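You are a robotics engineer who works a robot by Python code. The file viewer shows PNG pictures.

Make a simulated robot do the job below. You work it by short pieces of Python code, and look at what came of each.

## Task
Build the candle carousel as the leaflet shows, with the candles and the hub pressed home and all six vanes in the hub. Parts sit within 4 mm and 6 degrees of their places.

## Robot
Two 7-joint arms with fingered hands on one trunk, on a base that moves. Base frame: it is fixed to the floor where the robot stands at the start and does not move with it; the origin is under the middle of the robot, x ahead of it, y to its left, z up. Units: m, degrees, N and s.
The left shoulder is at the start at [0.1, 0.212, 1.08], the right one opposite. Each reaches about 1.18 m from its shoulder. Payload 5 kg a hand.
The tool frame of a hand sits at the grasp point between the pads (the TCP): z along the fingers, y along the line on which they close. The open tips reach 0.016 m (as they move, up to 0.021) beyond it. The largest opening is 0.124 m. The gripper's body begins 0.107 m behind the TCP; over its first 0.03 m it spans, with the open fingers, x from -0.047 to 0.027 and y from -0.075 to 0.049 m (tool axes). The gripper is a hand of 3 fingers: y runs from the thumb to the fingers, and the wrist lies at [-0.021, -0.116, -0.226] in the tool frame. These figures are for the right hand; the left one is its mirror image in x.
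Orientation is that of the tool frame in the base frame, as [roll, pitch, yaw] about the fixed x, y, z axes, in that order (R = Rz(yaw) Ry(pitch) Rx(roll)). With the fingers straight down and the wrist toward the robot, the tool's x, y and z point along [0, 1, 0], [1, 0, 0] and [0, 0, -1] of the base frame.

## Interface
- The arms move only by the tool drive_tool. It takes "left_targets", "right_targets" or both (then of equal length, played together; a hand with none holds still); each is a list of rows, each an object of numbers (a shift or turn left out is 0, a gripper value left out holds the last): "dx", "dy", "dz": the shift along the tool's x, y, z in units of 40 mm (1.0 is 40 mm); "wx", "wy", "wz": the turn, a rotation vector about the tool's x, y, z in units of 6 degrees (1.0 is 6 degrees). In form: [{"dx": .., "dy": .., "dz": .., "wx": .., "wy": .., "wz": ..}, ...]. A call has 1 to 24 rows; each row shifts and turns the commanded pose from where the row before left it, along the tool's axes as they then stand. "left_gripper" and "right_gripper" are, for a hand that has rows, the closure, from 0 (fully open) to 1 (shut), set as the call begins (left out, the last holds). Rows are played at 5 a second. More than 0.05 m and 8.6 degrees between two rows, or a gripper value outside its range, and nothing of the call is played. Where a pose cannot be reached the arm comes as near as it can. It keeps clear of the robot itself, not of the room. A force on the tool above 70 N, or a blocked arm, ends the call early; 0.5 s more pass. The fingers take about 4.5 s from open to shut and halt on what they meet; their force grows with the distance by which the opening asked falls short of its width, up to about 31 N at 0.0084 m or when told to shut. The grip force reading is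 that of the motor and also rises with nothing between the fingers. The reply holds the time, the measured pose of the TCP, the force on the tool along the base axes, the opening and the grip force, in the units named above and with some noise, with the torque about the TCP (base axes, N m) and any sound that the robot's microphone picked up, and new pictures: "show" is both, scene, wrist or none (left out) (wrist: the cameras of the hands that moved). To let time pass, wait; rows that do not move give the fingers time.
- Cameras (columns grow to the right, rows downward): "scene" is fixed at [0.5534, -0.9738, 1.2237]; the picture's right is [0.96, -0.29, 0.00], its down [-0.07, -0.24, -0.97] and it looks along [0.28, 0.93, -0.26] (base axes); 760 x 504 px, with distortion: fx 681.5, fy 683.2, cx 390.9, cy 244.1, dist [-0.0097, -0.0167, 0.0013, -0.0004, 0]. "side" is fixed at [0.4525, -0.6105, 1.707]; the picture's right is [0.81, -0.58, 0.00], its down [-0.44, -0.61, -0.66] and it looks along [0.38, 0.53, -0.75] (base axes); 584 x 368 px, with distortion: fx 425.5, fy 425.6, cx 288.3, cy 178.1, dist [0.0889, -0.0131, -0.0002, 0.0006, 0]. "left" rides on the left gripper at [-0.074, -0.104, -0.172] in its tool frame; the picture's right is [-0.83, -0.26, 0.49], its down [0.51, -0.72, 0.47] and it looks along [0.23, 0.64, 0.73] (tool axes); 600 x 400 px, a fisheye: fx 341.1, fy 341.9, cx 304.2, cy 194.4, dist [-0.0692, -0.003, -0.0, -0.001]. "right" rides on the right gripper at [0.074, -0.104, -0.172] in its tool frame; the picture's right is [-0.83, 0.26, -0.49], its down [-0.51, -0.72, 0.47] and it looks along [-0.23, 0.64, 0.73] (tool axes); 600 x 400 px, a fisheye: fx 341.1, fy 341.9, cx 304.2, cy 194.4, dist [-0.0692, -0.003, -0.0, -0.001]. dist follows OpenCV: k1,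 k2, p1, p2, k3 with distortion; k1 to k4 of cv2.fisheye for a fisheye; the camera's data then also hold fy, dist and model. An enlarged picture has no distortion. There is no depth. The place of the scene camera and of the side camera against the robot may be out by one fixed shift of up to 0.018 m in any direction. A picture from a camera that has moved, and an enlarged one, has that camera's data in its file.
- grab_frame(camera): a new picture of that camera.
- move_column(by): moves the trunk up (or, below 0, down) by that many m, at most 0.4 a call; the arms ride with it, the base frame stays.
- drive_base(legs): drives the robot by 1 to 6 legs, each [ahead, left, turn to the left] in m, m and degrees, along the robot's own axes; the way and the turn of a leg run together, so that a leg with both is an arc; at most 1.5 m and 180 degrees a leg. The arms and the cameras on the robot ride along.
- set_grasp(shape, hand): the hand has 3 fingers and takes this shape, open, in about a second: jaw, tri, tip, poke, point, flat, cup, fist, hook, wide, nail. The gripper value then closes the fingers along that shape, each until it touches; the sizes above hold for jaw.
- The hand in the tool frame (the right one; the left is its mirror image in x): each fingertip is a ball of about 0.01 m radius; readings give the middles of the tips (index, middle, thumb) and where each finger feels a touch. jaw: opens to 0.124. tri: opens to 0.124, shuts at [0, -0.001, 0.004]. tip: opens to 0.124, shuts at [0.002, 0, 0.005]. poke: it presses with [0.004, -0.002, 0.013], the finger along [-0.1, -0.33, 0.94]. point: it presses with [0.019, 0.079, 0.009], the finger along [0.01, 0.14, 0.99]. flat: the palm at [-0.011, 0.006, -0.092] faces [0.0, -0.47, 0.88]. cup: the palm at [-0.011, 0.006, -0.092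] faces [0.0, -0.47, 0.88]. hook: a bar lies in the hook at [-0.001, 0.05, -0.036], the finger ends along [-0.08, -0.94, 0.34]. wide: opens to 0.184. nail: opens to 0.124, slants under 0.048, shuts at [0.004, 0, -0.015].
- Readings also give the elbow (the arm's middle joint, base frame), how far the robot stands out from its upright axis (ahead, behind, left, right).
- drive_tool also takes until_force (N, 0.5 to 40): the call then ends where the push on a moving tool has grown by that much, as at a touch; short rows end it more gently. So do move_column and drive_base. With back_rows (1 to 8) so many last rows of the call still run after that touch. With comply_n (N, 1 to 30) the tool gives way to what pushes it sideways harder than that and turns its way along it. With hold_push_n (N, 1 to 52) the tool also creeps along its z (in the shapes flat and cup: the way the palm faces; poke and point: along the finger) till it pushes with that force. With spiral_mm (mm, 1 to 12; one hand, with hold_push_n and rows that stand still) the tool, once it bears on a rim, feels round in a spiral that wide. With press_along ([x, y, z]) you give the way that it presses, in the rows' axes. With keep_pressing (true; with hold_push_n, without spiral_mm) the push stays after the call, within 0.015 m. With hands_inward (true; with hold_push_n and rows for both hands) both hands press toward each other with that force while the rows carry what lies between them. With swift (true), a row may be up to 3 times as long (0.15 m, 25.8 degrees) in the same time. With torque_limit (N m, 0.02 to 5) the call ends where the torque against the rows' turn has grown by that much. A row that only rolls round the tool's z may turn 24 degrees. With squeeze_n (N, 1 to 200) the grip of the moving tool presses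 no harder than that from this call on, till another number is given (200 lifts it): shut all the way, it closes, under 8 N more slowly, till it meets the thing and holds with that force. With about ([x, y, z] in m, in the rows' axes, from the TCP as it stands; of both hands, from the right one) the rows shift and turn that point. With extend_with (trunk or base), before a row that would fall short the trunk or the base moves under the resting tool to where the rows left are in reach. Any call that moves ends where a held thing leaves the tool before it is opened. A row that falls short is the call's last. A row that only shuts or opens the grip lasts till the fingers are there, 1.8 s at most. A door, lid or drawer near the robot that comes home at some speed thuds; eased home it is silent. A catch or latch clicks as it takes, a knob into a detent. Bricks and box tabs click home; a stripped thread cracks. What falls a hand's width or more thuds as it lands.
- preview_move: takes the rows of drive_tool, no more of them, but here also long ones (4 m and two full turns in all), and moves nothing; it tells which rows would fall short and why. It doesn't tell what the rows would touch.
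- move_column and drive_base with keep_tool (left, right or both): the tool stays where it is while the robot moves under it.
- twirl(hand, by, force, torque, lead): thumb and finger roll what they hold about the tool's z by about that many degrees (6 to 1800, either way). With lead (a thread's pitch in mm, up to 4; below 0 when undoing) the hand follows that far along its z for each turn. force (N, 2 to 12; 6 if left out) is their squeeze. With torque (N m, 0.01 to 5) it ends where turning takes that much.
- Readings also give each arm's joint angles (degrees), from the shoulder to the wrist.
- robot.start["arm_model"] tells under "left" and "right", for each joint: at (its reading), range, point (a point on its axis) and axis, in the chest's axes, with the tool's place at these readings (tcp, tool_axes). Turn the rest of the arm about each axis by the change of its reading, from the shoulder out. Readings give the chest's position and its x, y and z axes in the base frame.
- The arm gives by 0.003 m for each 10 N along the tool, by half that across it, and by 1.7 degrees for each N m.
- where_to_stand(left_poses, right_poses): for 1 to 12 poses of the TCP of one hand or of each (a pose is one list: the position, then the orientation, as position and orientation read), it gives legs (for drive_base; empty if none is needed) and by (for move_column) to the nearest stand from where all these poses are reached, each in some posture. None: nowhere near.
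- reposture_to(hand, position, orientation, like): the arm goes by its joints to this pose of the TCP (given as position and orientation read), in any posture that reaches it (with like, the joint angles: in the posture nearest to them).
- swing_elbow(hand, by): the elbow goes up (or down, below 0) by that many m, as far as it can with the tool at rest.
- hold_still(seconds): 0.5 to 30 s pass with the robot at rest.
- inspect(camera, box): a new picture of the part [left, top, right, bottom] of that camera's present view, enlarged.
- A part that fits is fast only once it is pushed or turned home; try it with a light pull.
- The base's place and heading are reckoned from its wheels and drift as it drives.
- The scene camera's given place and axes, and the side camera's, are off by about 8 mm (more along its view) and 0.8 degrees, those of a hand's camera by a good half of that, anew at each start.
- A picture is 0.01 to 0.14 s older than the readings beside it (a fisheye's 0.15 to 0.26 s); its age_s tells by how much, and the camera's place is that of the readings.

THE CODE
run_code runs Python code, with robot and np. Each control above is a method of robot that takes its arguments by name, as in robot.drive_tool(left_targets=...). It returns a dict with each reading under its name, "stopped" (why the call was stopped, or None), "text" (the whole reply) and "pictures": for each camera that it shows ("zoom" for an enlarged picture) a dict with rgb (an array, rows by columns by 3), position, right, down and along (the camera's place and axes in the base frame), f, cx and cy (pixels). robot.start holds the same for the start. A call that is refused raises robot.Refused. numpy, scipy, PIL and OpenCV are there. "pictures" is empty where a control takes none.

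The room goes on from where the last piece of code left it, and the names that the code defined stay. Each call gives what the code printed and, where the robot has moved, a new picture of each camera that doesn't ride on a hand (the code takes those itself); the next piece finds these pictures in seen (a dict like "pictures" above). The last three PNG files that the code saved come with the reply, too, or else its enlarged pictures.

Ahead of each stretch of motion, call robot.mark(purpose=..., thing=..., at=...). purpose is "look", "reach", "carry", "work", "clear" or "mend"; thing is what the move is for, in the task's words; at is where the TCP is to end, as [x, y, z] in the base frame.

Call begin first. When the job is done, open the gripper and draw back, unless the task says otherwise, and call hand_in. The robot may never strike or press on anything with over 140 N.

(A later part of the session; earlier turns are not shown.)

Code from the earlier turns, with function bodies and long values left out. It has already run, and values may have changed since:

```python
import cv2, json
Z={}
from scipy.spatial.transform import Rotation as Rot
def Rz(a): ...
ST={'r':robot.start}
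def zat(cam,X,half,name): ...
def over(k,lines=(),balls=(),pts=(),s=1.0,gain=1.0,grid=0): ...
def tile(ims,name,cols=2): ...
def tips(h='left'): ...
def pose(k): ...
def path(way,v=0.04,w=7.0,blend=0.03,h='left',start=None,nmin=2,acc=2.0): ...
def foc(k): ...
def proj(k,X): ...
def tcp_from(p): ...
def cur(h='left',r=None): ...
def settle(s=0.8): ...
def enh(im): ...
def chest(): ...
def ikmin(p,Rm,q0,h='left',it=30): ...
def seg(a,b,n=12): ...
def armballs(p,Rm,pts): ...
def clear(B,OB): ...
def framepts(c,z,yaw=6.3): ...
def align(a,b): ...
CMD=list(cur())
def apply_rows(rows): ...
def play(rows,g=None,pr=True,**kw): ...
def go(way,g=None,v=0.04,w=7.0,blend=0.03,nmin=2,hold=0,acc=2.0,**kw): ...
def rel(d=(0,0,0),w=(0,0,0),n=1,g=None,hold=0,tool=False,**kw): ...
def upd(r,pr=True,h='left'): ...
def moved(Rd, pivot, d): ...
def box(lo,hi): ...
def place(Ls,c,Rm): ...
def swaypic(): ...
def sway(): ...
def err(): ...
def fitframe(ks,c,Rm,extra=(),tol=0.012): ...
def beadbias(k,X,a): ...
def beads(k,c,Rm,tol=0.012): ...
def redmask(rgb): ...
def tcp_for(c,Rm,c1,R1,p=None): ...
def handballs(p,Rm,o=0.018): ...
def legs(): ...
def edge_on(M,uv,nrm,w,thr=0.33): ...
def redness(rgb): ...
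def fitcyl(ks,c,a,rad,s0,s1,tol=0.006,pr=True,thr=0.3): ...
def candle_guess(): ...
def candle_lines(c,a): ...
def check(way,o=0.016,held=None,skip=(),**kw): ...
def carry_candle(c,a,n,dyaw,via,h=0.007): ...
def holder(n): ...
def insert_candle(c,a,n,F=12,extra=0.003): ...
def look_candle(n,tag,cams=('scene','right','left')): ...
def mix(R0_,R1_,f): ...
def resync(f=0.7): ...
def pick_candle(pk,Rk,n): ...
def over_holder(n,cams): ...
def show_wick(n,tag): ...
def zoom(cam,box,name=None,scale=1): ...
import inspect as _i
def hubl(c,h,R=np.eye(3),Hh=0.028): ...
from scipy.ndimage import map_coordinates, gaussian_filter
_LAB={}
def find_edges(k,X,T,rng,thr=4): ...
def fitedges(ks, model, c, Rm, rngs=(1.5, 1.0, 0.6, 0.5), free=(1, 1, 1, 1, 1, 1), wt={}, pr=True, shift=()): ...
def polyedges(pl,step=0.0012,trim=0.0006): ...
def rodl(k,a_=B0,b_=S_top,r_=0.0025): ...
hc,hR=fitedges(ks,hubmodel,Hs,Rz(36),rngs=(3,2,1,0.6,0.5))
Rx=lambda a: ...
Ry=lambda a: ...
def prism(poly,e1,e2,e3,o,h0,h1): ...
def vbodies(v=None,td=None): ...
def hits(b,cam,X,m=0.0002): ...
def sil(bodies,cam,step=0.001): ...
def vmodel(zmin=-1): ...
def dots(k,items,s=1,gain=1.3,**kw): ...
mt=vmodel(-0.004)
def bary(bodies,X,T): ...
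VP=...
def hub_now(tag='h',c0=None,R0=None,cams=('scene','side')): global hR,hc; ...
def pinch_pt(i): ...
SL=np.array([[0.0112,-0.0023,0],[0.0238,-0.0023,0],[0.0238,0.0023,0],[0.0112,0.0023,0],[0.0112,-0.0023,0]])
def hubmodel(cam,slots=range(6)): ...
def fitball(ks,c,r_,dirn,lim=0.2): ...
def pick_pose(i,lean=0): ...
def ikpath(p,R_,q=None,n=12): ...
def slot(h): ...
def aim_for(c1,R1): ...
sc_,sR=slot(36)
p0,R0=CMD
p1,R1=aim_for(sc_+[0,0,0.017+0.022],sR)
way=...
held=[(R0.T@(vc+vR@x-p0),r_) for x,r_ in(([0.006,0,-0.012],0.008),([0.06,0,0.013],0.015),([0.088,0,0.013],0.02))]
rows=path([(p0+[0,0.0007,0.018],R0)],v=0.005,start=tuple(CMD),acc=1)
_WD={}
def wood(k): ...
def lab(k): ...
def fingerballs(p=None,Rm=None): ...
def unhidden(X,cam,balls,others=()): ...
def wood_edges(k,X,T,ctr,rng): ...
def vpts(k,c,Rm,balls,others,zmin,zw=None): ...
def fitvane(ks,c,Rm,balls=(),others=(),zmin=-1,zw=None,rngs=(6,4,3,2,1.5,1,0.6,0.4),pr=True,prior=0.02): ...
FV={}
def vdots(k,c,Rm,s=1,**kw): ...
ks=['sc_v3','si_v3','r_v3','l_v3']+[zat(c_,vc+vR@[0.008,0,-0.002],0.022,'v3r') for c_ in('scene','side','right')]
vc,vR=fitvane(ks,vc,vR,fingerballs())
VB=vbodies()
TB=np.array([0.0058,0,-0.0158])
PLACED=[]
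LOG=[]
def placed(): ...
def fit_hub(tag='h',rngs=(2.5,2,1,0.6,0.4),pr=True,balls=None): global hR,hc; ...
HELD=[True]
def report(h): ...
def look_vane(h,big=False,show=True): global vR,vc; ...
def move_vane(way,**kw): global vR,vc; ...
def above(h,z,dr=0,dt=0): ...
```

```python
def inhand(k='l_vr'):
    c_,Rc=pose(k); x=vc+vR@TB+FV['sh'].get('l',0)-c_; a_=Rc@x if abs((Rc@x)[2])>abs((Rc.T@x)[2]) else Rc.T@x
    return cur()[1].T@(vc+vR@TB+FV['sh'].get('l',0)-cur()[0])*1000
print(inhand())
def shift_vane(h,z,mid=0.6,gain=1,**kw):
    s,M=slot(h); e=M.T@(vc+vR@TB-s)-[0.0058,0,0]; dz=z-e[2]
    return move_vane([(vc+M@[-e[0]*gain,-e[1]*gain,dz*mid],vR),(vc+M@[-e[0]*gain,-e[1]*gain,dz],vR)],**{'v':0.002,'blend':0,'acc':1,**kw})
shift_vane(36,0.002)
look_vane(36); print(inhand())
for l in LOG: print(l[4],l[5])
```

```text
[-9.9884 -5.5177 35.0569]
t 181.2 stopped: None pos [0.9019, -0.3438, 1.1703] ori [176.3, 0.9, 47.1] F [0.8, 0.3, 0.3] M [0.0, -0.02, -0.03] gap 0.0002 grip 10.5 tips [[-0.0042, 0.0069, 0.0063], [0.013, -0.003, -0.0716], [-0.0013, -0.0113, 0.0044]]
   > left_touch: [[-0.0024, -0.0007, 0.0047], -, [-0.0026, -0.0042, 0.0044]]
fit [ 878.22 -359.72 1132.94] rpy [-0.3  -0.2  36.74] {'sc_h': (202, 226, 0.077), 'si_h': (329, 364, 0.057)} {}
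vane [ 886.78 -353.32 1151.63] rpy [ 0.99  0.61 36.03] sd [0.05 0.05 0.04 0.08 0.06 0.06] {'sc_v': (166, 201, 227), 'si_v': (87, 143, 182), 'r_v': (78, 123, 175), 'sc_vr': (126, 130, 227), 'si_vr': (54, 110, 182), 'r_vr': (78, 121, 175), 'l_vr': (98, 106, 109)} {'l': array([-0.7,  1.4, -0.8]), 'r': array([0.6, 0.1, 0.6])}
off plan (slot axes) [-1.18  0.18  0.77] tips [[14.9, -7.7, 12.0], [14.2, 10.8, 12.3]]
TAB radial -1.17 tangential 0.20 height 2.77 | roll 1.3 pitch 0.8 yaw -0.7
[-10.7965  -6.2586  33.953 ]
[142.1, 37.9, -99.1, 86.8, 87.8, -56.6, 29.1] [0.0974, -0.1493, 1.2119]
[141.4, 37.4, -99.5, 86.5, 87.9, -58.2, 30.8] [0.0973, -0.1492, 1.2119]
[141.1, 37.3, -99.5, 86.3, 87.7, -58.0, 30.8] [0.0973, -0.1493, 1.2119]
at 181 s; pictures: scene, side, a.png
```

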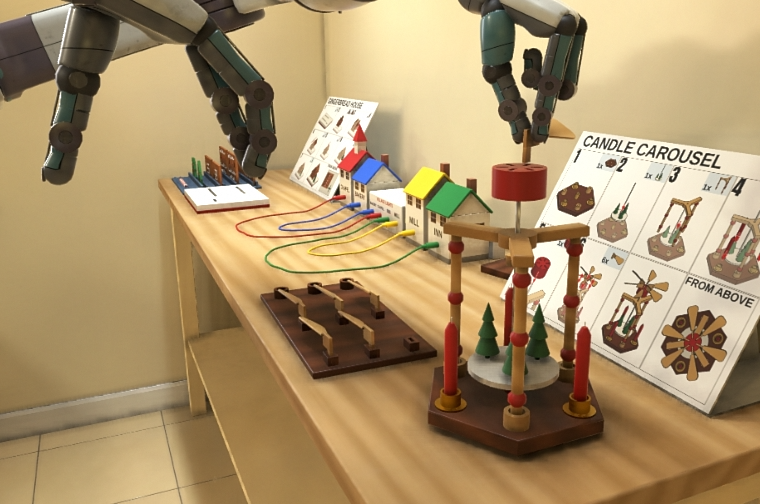

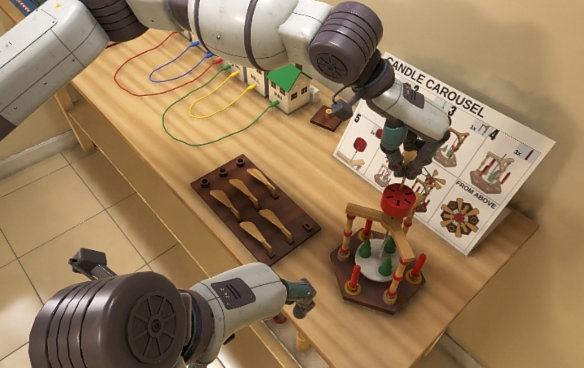

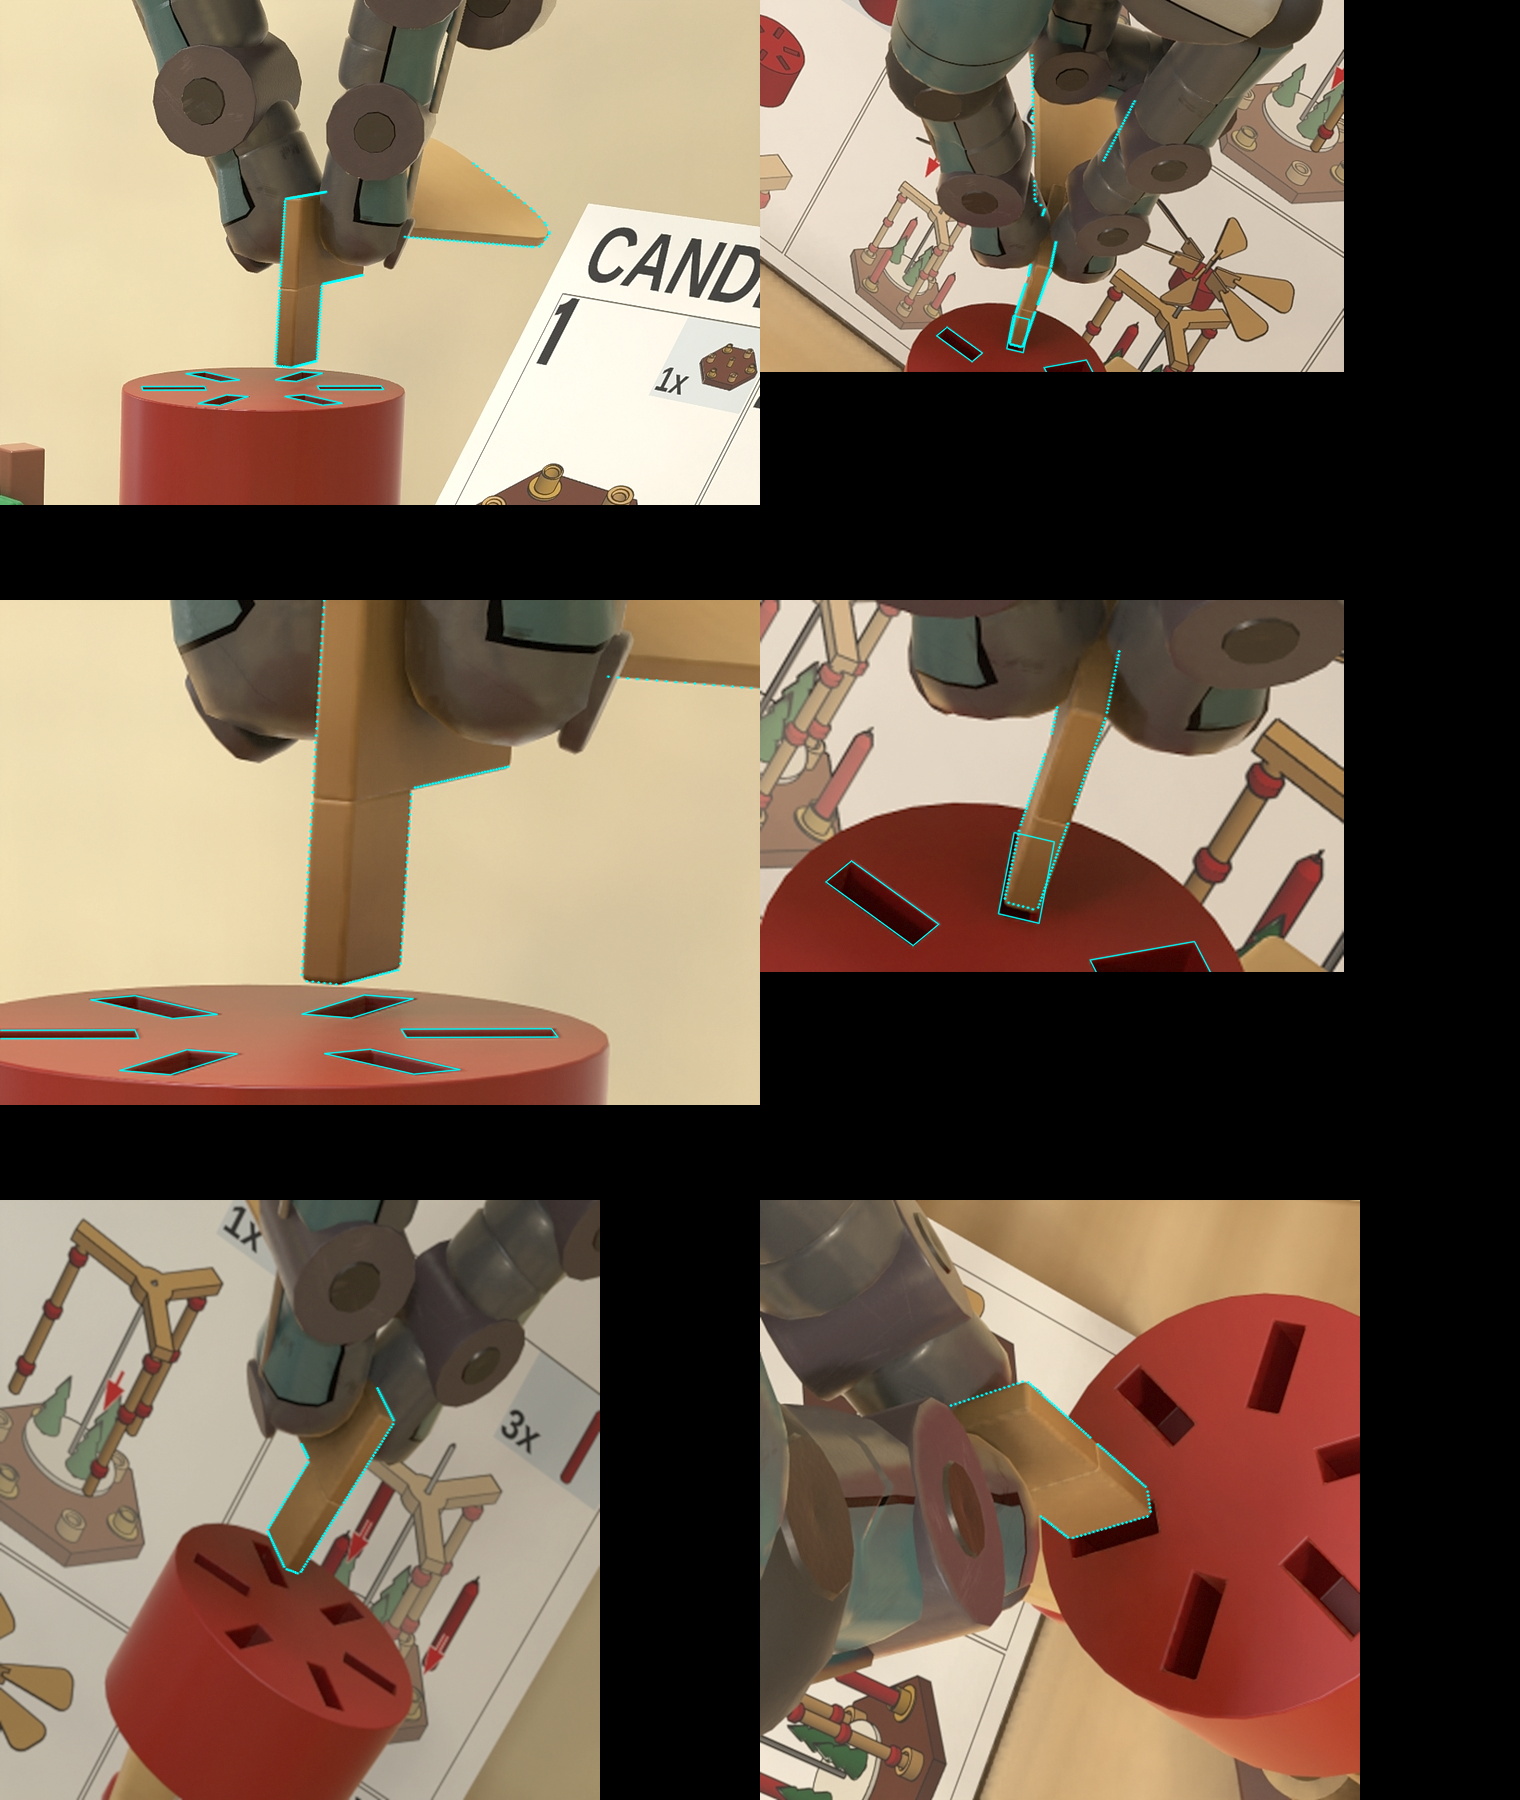

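```python
ims=[]
for j in range(3):
    look_vane(36,show=False); ims.append(Z['l_vr']['rgb']); print({k:v for k,v in Z['sc_vr'].items() if k in('age_s','time')})
r=robot.grab_frame(camera='scene'); print(r['text'][:200])
k=zat('side',vc+vR@TB,0.01,'vt'); k2=zat('scene',vc+vR@TB,0.01,'vt'); k3=zat('right',vc+vR@TB,0.016,'vt');k4=zat('left',vc+vR@TB,0.016,'vt')
tile([vdots(k_,vc,vR,lines=[hc+SL@hR.T]) for k_ in(k,k2,k3,k4)],'a.png')
```

```text
fit [ 878.22 -359.72 1132.94] rpy [-0.3  -0.21 36.72] {'sc_h': (204, 226, 0.074), 'si_h': (329, 364, 0.059)} {}
vane [ 886.71 -353.36 1151.64] rpy [ 1.01  0.61 36.01] sd [0.05 0.05 0.04 0.08 0.06 0.06] {'sc_v': (170, 201, 226), 'si_v': (97, 144, 183), 'r_v': (82, 125, 176), 'sc_vr': (124, 130, 226), 'si_vr': (56, 109, 183), 'r_vr': (73, 121, 176), 'l_vr': (98, 104, 110)} {'l': array([-0.7,  1.5, -0.8]), 'r': array([0.6, 0.1, 0.6])}
off plan (slot axes) [-0.08  0.01  0.02] tips [[15.0, -7.7, 12.0], [14.3, 10.8, 12.3]]
TAB radial -1.26 tangential 0.22 height 2.79 | roll 1.3 pitch 0.8 yaw -0.7
{'age_s': 0.042}
fit [ 878.22 -359.72 1132.94] rpy [-0.3  -0.2  36.73] {'sc_h': (204, 226, 0.078), 'si_h': (329, 364, 0.058)} {}
vane [ 886.71 -353.36 1151.64] rpy [ 1.    0.61 36.02] sd [0.05 0.05 0.04 0.08 0.06 0.06] {'sc_v': (170, 200, 226), 'si_v': (96, 143, 183), 'r_v': (79, 124, 176), 'sc_vr': (124, 130, 226), 'si_vr': (55, 109, 183), 'r_vr': (72, 120, 176), 'l_vr': (98, 106, 110)} {'l': array([-0.7,  1.5, -0.8]), 'r': array([0.6, 0.1, 0.6])}
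off plan (slot axes) [ 0. -0. -0.] tips [[15.0, -7.7, 12.0], [14.3, 10.8, 12.3]]
TAB radial -1.25 tangential 0.21 height 2.78 | roll 1.3 pitch 0.8 yaw -0.7
{'age_s': 0.042}
fit [ 878.22 -359.72 1132.94] rpy [-0.31 -0.21 36.73] {'sc_h': (204, 226, 0.077), 'si_h': (330, 364, 0.058)} {}
vane [ 886.71 -353.37 1151.64] rpy [ 1.02  0.61 36.02] sd [0.05 0.05 0.04 0.08 0.06 0.06] {'sc_v': (170, 201, 226), 'si_v': (98, 143, 183), 'r_v': (81, 124, 176), 'sc_vr': (124, 130, 226), 'si_vr': (58, 109, 183), 'r_vr': (75, 122, 176), 'l_vr': (99, 106, 110)} {'l': array([-0.7,  1.5, -0.8]), 'r': array([0.6, 0.1, 0.6])}
off plan (slot axes) [-0.01 -0.    0.  ] tips [[15.0, -7.7, 12.0], [14.3, 10.8, 12.3]]
TAB radial -1.26 tangential 0.21 height 2.79 | roll 1.3 pitch 0.8 yaw -0.7
{'age_s': 0.042}
taken
at 181 s; pictures: a.png
```

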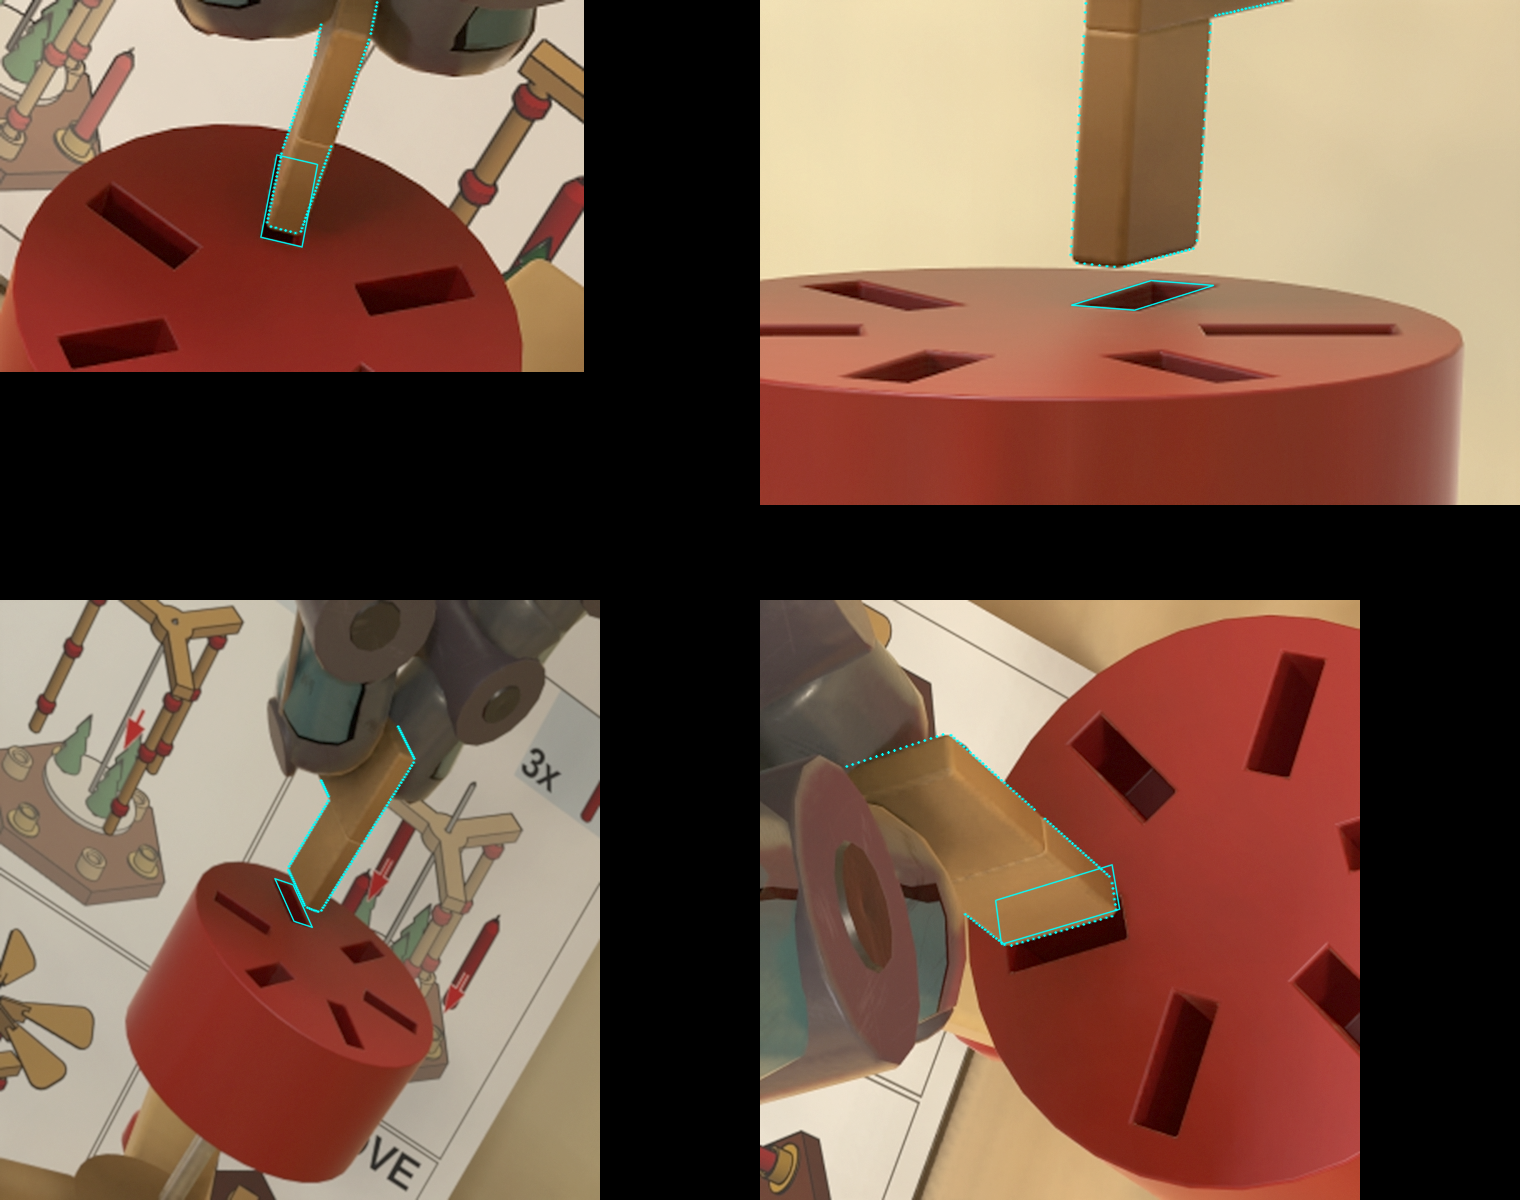

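```python
src=_i.getsource(fitvane).replace("prior=0.02):","prior=0.02,sh0=None):").replace("sh={g:np.zeros(3) for g in G_+[None]}","sh0=sh0 or {}; sh={g:sh0.get(g,np.zeros(3)) for g in G_+[None]}").replace("[0.7]*(3*len(G_))]","[(60 if g in sh0 else 0.7) for g in G_ for _ in range(3)]]").replace("[sh[g] for g in G_]+[np.zeros(0)]","[sh[g]-sh0.get(g,0) for g in G_]+[np.zeros(0)]")
exec(src); FITVANE_SRC=src
def cam_shift(k):
    B=fingerballs(); O=placed()+([(vc,vR)] if HELD[0] else [])
    def m(cam):
        X,T=hubmodel(cam); ok=unhidden(hc+X@hR.T,hc+hR@cam,B,O); return X[ok],T[ok]
    c_,_=fitedges([k],m,hc,hR,rngs=(3,3,2,1.5,1,0.6,0.4),free=(1,1,1,0,0,0),pr=False)
    X,T=m(hR.T@(pose(k)[0]-c_)); ok,q,n,ppm=find_edges(k,c_+X@hR.T,T@hR.T,0.5,thr=2); e=abs(((proj(k,c_+X@hR.T)-q)*n).sum(1)/ppm)[ok]
    return c_-hc,(e<0.2).mean(),ok.sum()
def look_vane(h,big=False,show=True):
    global vc,vR
    settle(0.8); kh,m=fit_hub()
    ks=[zat(c_,vc+vR@[0.045,0,0.003],0.055,'v') for c_ in('scene','side')]+[zat(c_,vc+vR@[0.008,0,-0.005],0.022,'vr') for c_ in('scene','side')]+[zat(c_,(vc+hc)/2,0.04,'vr') for c_ in('right','left')]
    sh0={}
    for k in ks[4:]:
        s,f,n=cam_shift(k)
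        if f>0.6 and n>100: sh0[k[0]]=s
        else: print('no hub lock',k,f,n)
    pc=vc+vR@TB
    vc,vR=fitvane(ks,vc,vR,fingerballs(),placed(),zw=hc[2]+0.0005,rngs=((6,4,3) if big else ())+(2.5,2,1.5,1,0.6,0.4,0.4),sh0=sh0)
    print('off plan (slot axes)',np.round(slot(h)[1].T@(vc+vR@TB-pc)*1000,2),'tips',np.round((tips()[[0,2]]-vc)@vR*1000,1).tolist())
    LOG.append((CMD[0].copy(),CMD[1].copy(),vc,vR,ST['r']['left_joint angles'],ST['r']['chest position'],dict(FV['sh'])))
    if show: tile([vdots(k,vc,vR,lines=[hc+FV['sh'].get(k[0] if k[1]=='_' else None)+SL@(hR@Rz(60*i)).T for i in range(6)]) for k in ks],'a.png')
    return report(h)
look_vane(36,show=False)
shift_vane(36,0.0008)
look_vane(36)
```

```text
fit [ 878.22 -359.72 1132.94] rpy [-0.3  -0.21 36.73] {'sc_h': (204, 226, 0.078), 'si_h': (331, 364, 0.057)} {}
vane [ 886.58 -353.57 1151.66] rpy [ 1.15  0.56 36.09] sd [0.03 0.02 0.04 0.1  0.06 0.06] {'sc_v': (169, 200, 226), 'si_v': (62, 145, 186), 'sc_vr': (117, 130, 226), 'si_vr': (97, 113, 186), 'r_vr': (40, 68, 176), 'l_vr': (62, 75, 111)} {'l': array([-0.6,  1.7, -2.5]), 'r': array([ 3.4,  0.4, -2. ])}
off plan (slot axes) [-0.21 -0.05  0.03] tips [[15.2, -7.6, 11.9], [14.5, 10.9, 12.2]]
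TAB radial -1.47 tangential 0.16 height 2.81 | roll 1.5 pitch 0.8 yaw -0.7
t 182.0 stopped: None pos [0.9041, -0.3431, 1.1694] ori [176.3, 0.9, 47.1] F [-0.4, 0.2, 0.4] M [-0.01, 0.0, -0.02] gap 0.0002 grip 10.4 tips [[-0.0042, 0.0069, 0.0063], [0.013, -0.003, -0.0716], [-0.0013, -0.0113, 0.0044]]
   > left_touch: [[-0.0032, -0.0003, 0.0047], -, [-0.0024, -0.0044, 0.0039]]
fit [ 878.22 -359.71 1132.94] rpy [-0.31 -0.2  36.74] {'sc_h': (203, 226, 0.076), 'si_h': (331, 364, 0.057)} {}
vane [ 887.62 -353.1  1150.59] rpy [ 0.91  0.55 35.98] sd [0.03 0.02 0.05 0.1  0.07 0.07] {'sc_v': (154, 181, 210), 'si_v': (41, 126, 187), 'sc_vr': (115, 126, 210), 'si_vr': (55, 106, 187), 'r_vr': (41, 68, 188), 'l_vr': (64, 102, 115)} {'l': array([ 1.2, -0.3, -2.6]), 'r': array([ 3.4,  0.4, -2. ])}
off plan (slot axes) [-0.35 -0.16  0.93] tips [[15.1, -9.8, 11.9], [14.4, 8.7, 12.2]]
TAB radial -0.36 tangential -0.16 height 1.74 | roll 1.2 pitch 0.7 yaw -0.8
at 182 s; pictures: scene, side, a.png
```

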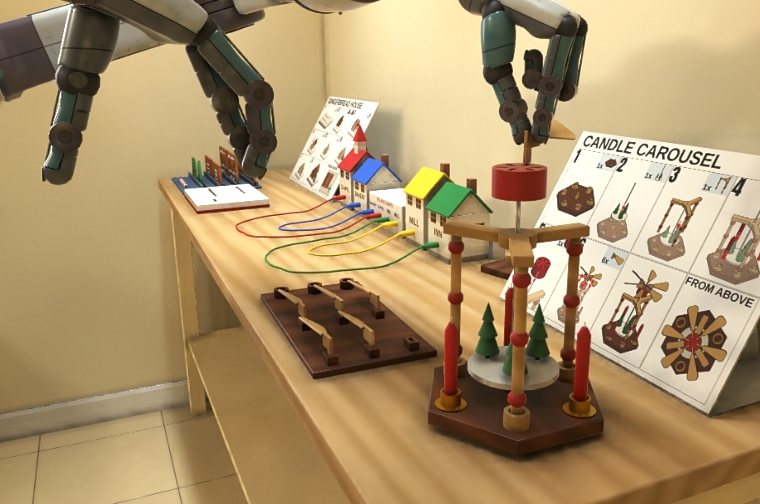

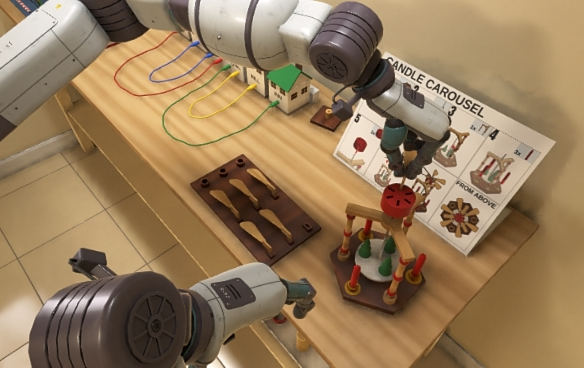

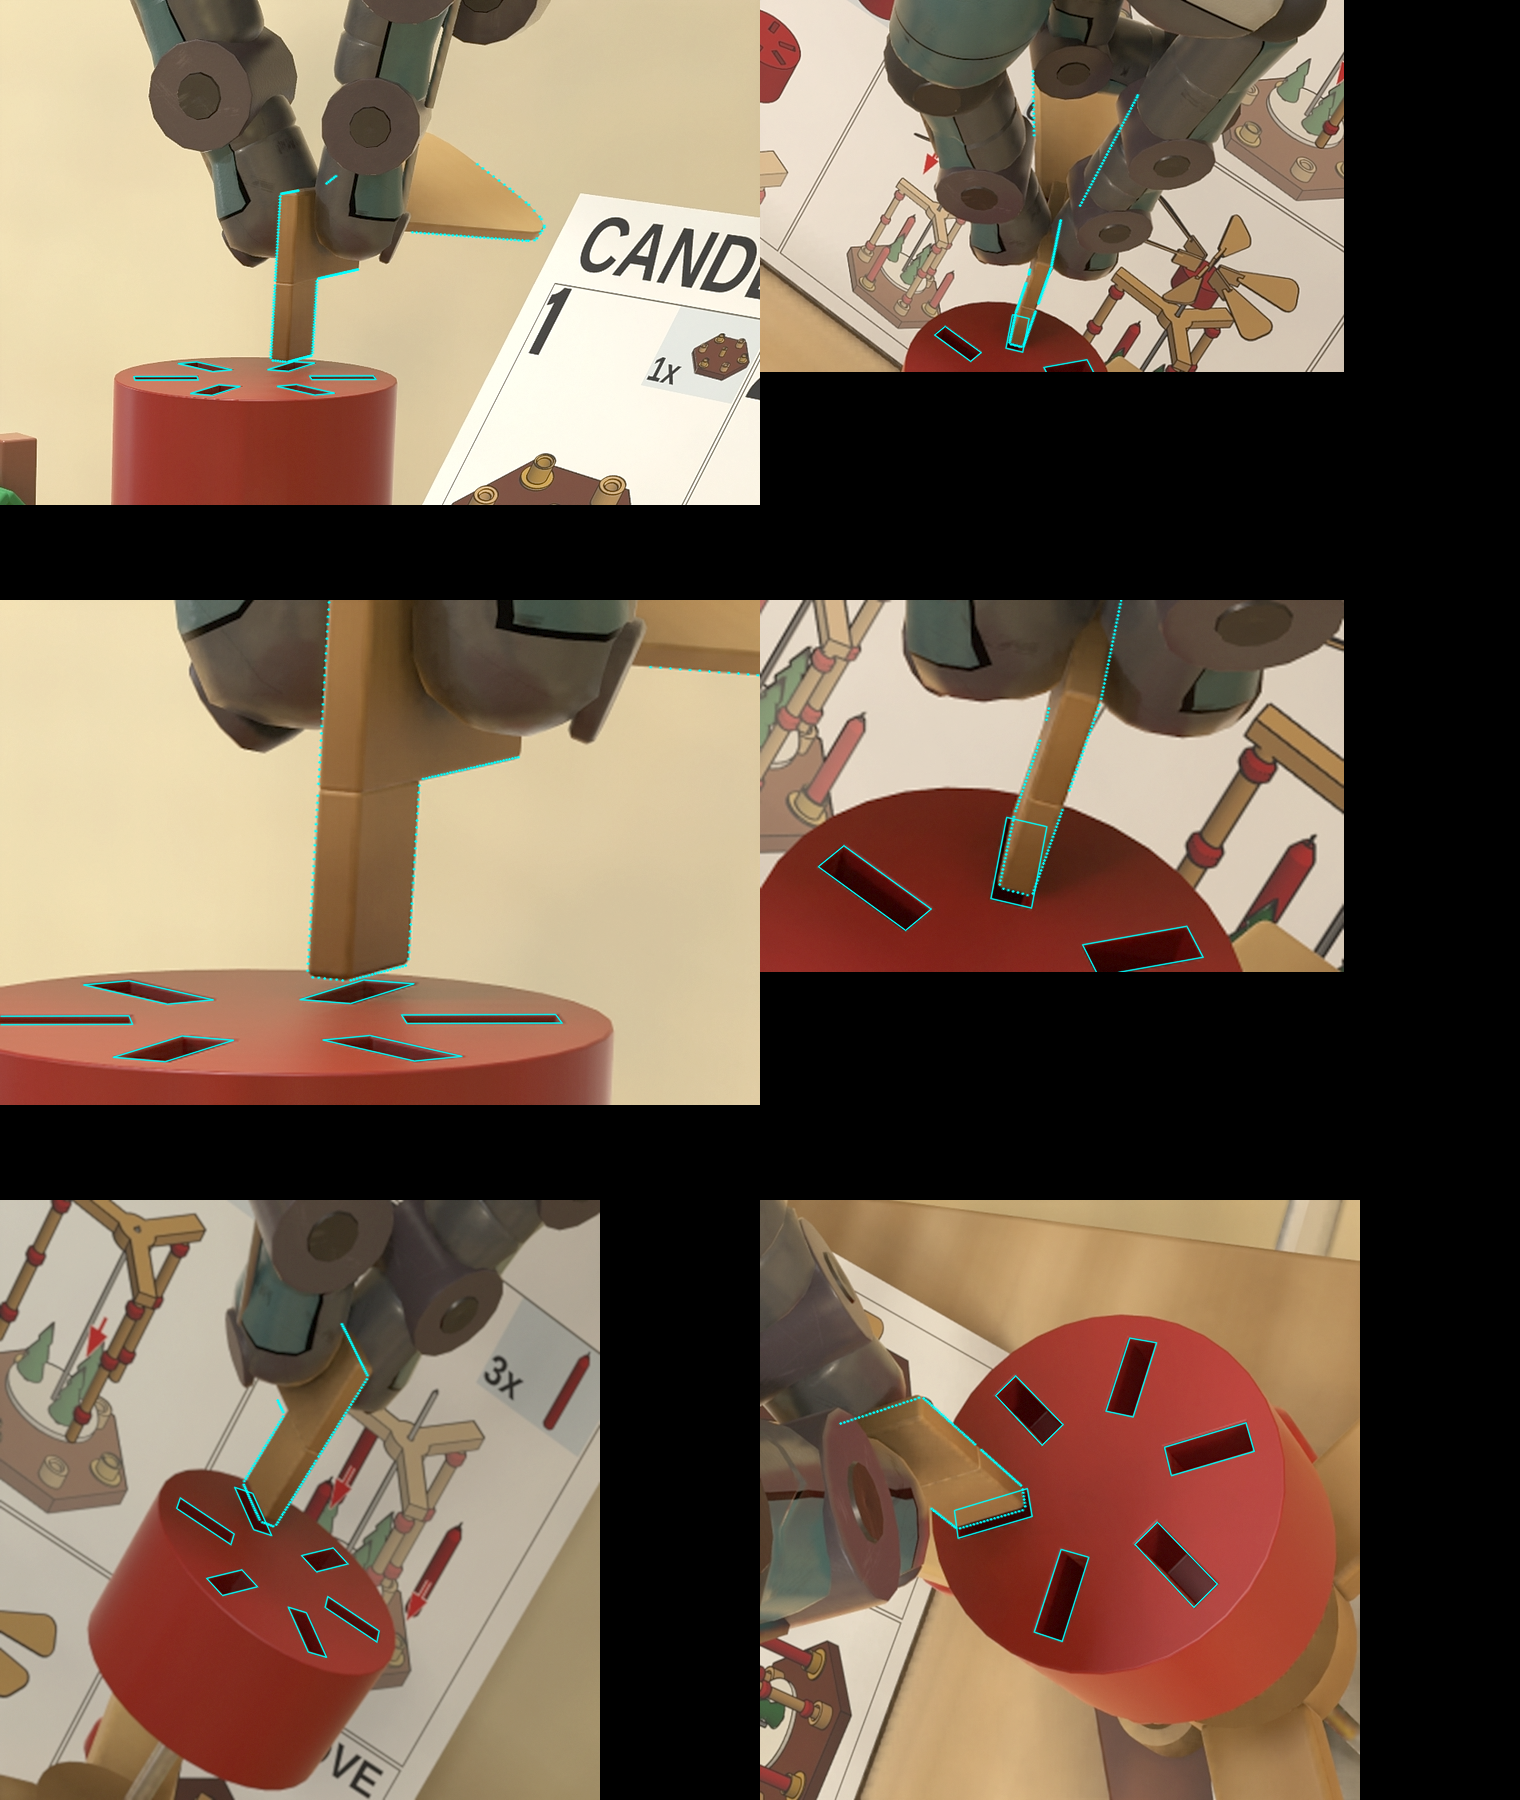

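```python
shift_vane(36,-0.002,mid=0.3,gain=0.8,v=0.0015)
look_vane(36)
```

```text
t 183.0 stopped: None pos [0.9033, -0.3436, 1.1637] ori [176.3, 0.9, 47.1] F [-0.4, 0.3, 0.3] M [-0.02, 0.0, 0.01] gap 0.0002 grip 10.3 tips [[-0.0042, 0.0069, 0.0063], [0.013, -0.003, -0.0716], [-0.0013, -0.0113, 0.0044]]
   > left_touch: [[-0.0035, 0.0004, 0.0048], -, [-0.0017, -0.0033, 0.0039]]
fit [ 878.23 -359.75 1132.94] rpy [-0.3  -0.22 36.72] {'sc_h': (200, 221, 0.079), 'si_h': (337, 362, 0.06)} {}
vane [ 887.82 -352.89 1145.59] rpy [ 0.89  0.5  36.04] sd [0.03 0.02 0.05 0.11 0.08 0.06] {'sc_v': (137, 152, 175), 'si_v': (47, 100, 132), 'sc_vr': (97, 102, 175), 'si_vr': (47, 73, 132), 'r_vr': (50, 60, 145), 'l_vr': (55, 60, 76)} {'l': array([ 0.4,  0.8, -1.6]), 'r': array([ 3.4,  0.4, -2. ])}
off plan (slot axes) [-0.01 -0.05 -1.26] tips [[15.2, -8.6, 12.9], [14.5, 9.9, 13.3]]
TAB radial -0.06 tangential -0.05 height -3.27 | roll 1.2 pitch 0.7 yaw -0.7
at 183 s; pictures: scene, side, a.png
```

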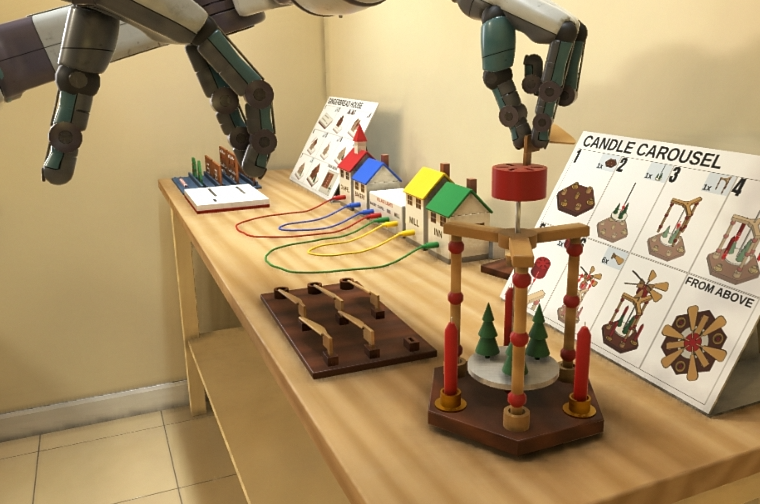

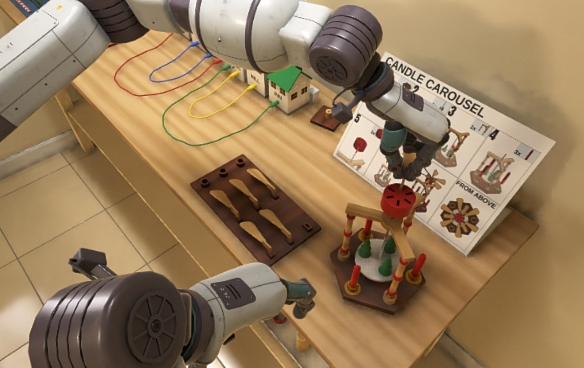

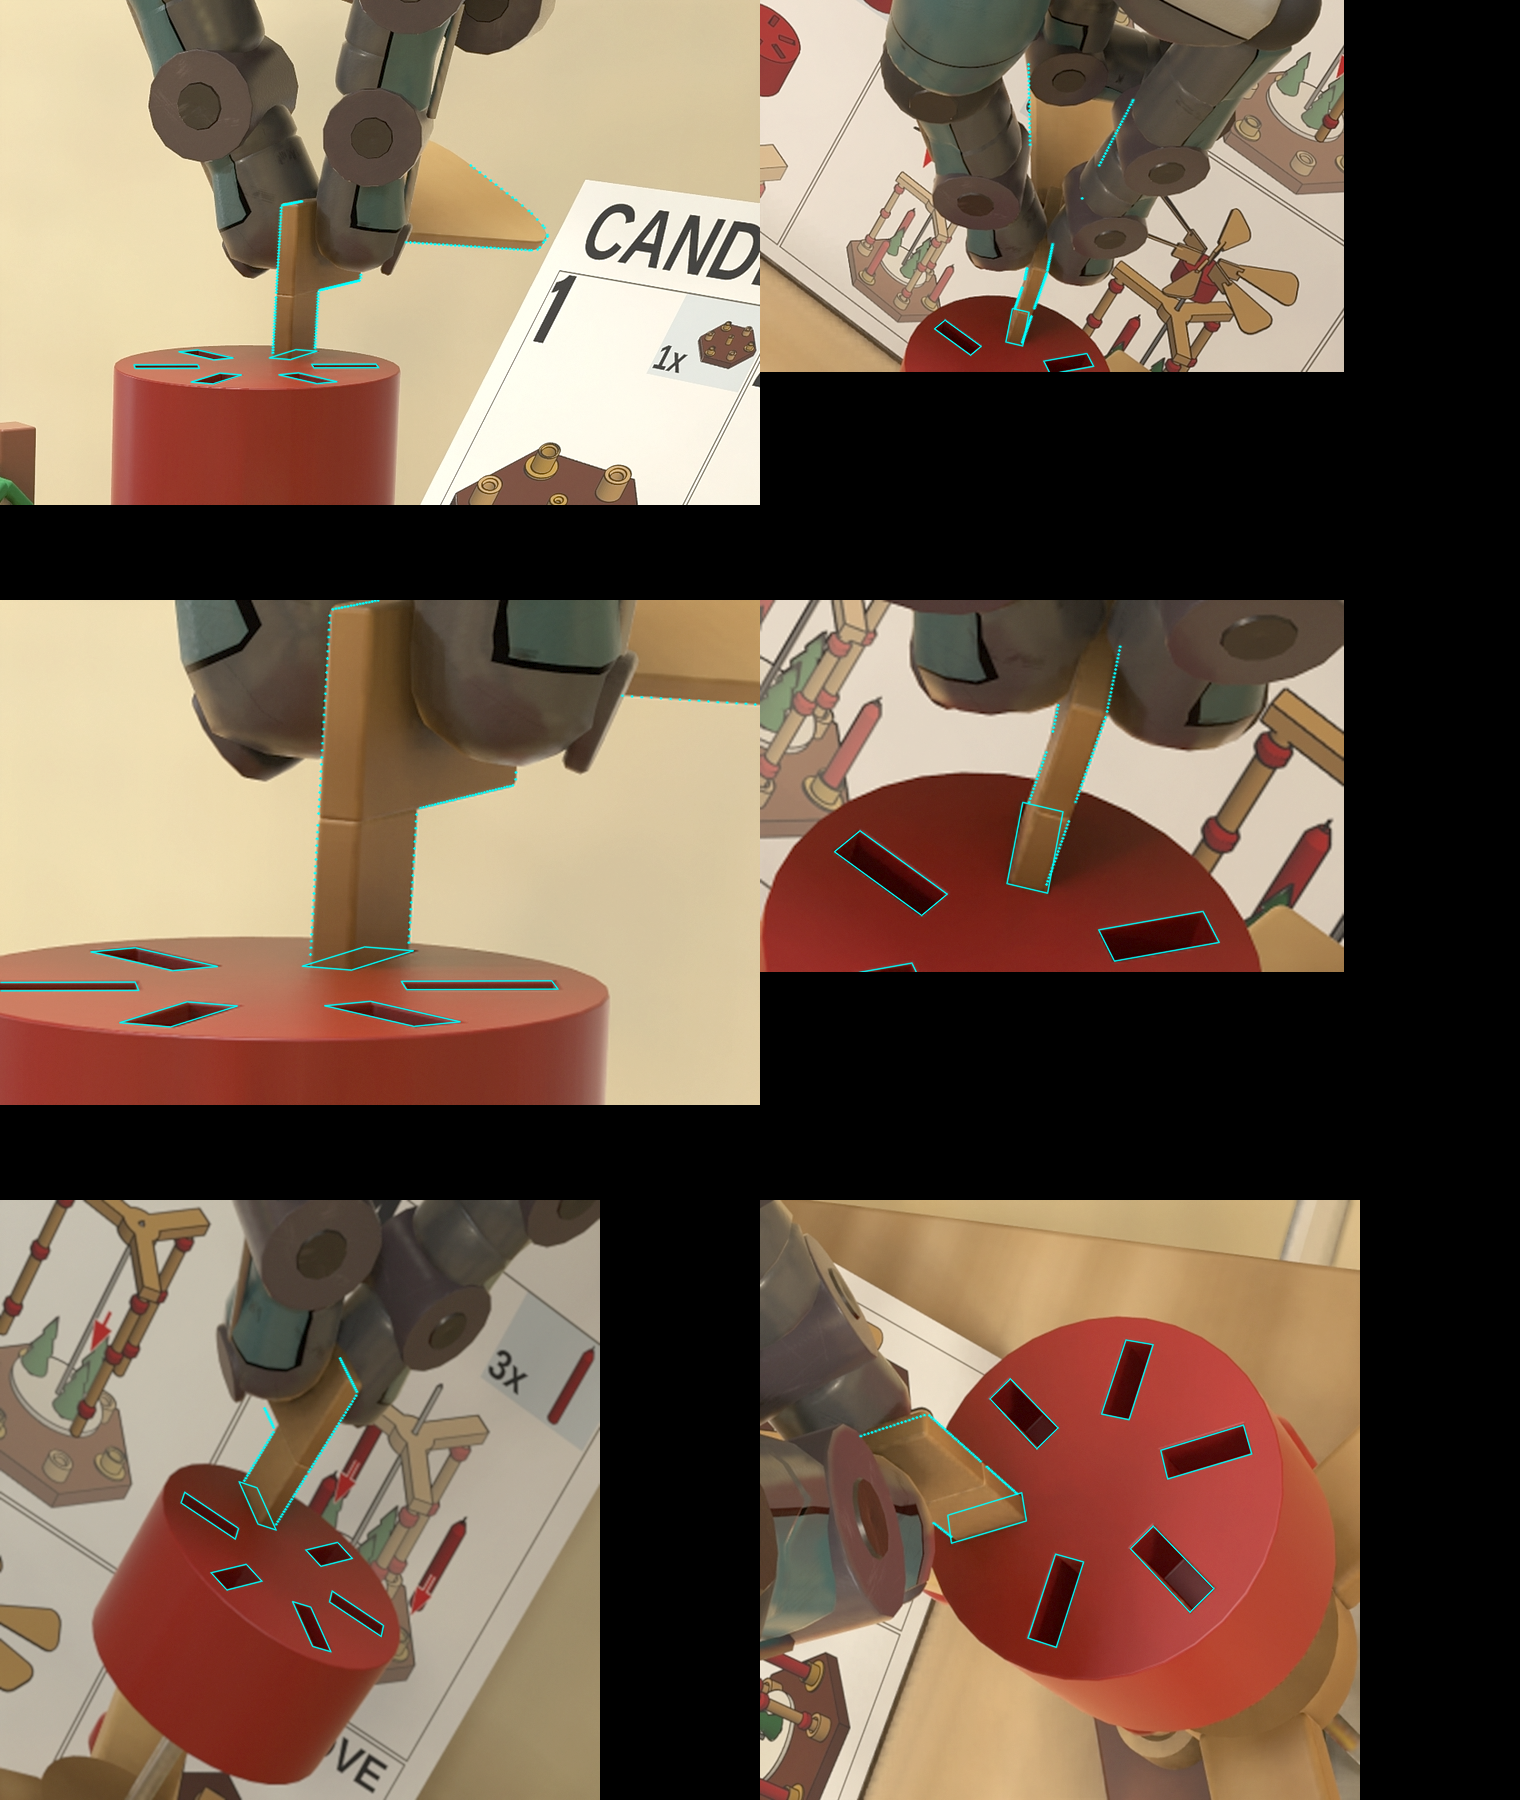

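```python
s_,M_=above(36,-0.016)
r=move_vane([(s_,mix(vR,M_,0.5))],v=0.003,acc=1,hold=2)
look_vane(36)
```

```text
t 184.7 stopped: None pos [0.9015, -0.3411, 1.154] ori [175.8, 0.7, 47.1] F [0.2, 0.1, 2.6] M [0.02, -0.01, 0.0] gap 0.0002 grip 9.3 tips [[-0.0042, 0.0069, 0.0063], [0.013, -0.003, -0.0716], [-0.0013, -0.0113, 0.0044]]
   > left_mean force: [0.12, -0.08, 1.25]
   > left_touch: [[-0.0034, 0.0001, 0.0049], -, [-0.0028, -0.0052, 0.0039]]
fit [ 878.11 -359.   1132.92] rpy [-0.45 -0.13 36.78] {'sc_h': (194, 218, 0.073), 'si_h': (336, 353, 0.061)} {}
vane [ 887.57 -352.2  1134.77] rpy [ 0.38  0.42 37.04] sd [0.05 0.05 0.05 0.19 0.1  0.07] {'sc_v': (100, 120, 141), 'si_v': (39, 68, 100), 'sc_vr': (59, 59, 141), 'si_vr': (29, 40, 100), 'r_vr': (26, 56, 107), 'l_vr': (40, 44, 48)} {'l': array([ 0.9,  1.1, -0.8]), 'r': array([ 3.6,  0.4, -2.1])}
off plan (slot axes) [0.23 0.53 1.96] tips [[15.8, -8.4, 12.5], [15.4, 10.2, 12.9]]
TAB radial -0.20 tangential 0.02 height -14.03 | roll 0.8 pitch 0.6 yaw 0.3
at 185 s; pictures: scene, side, a.png
```

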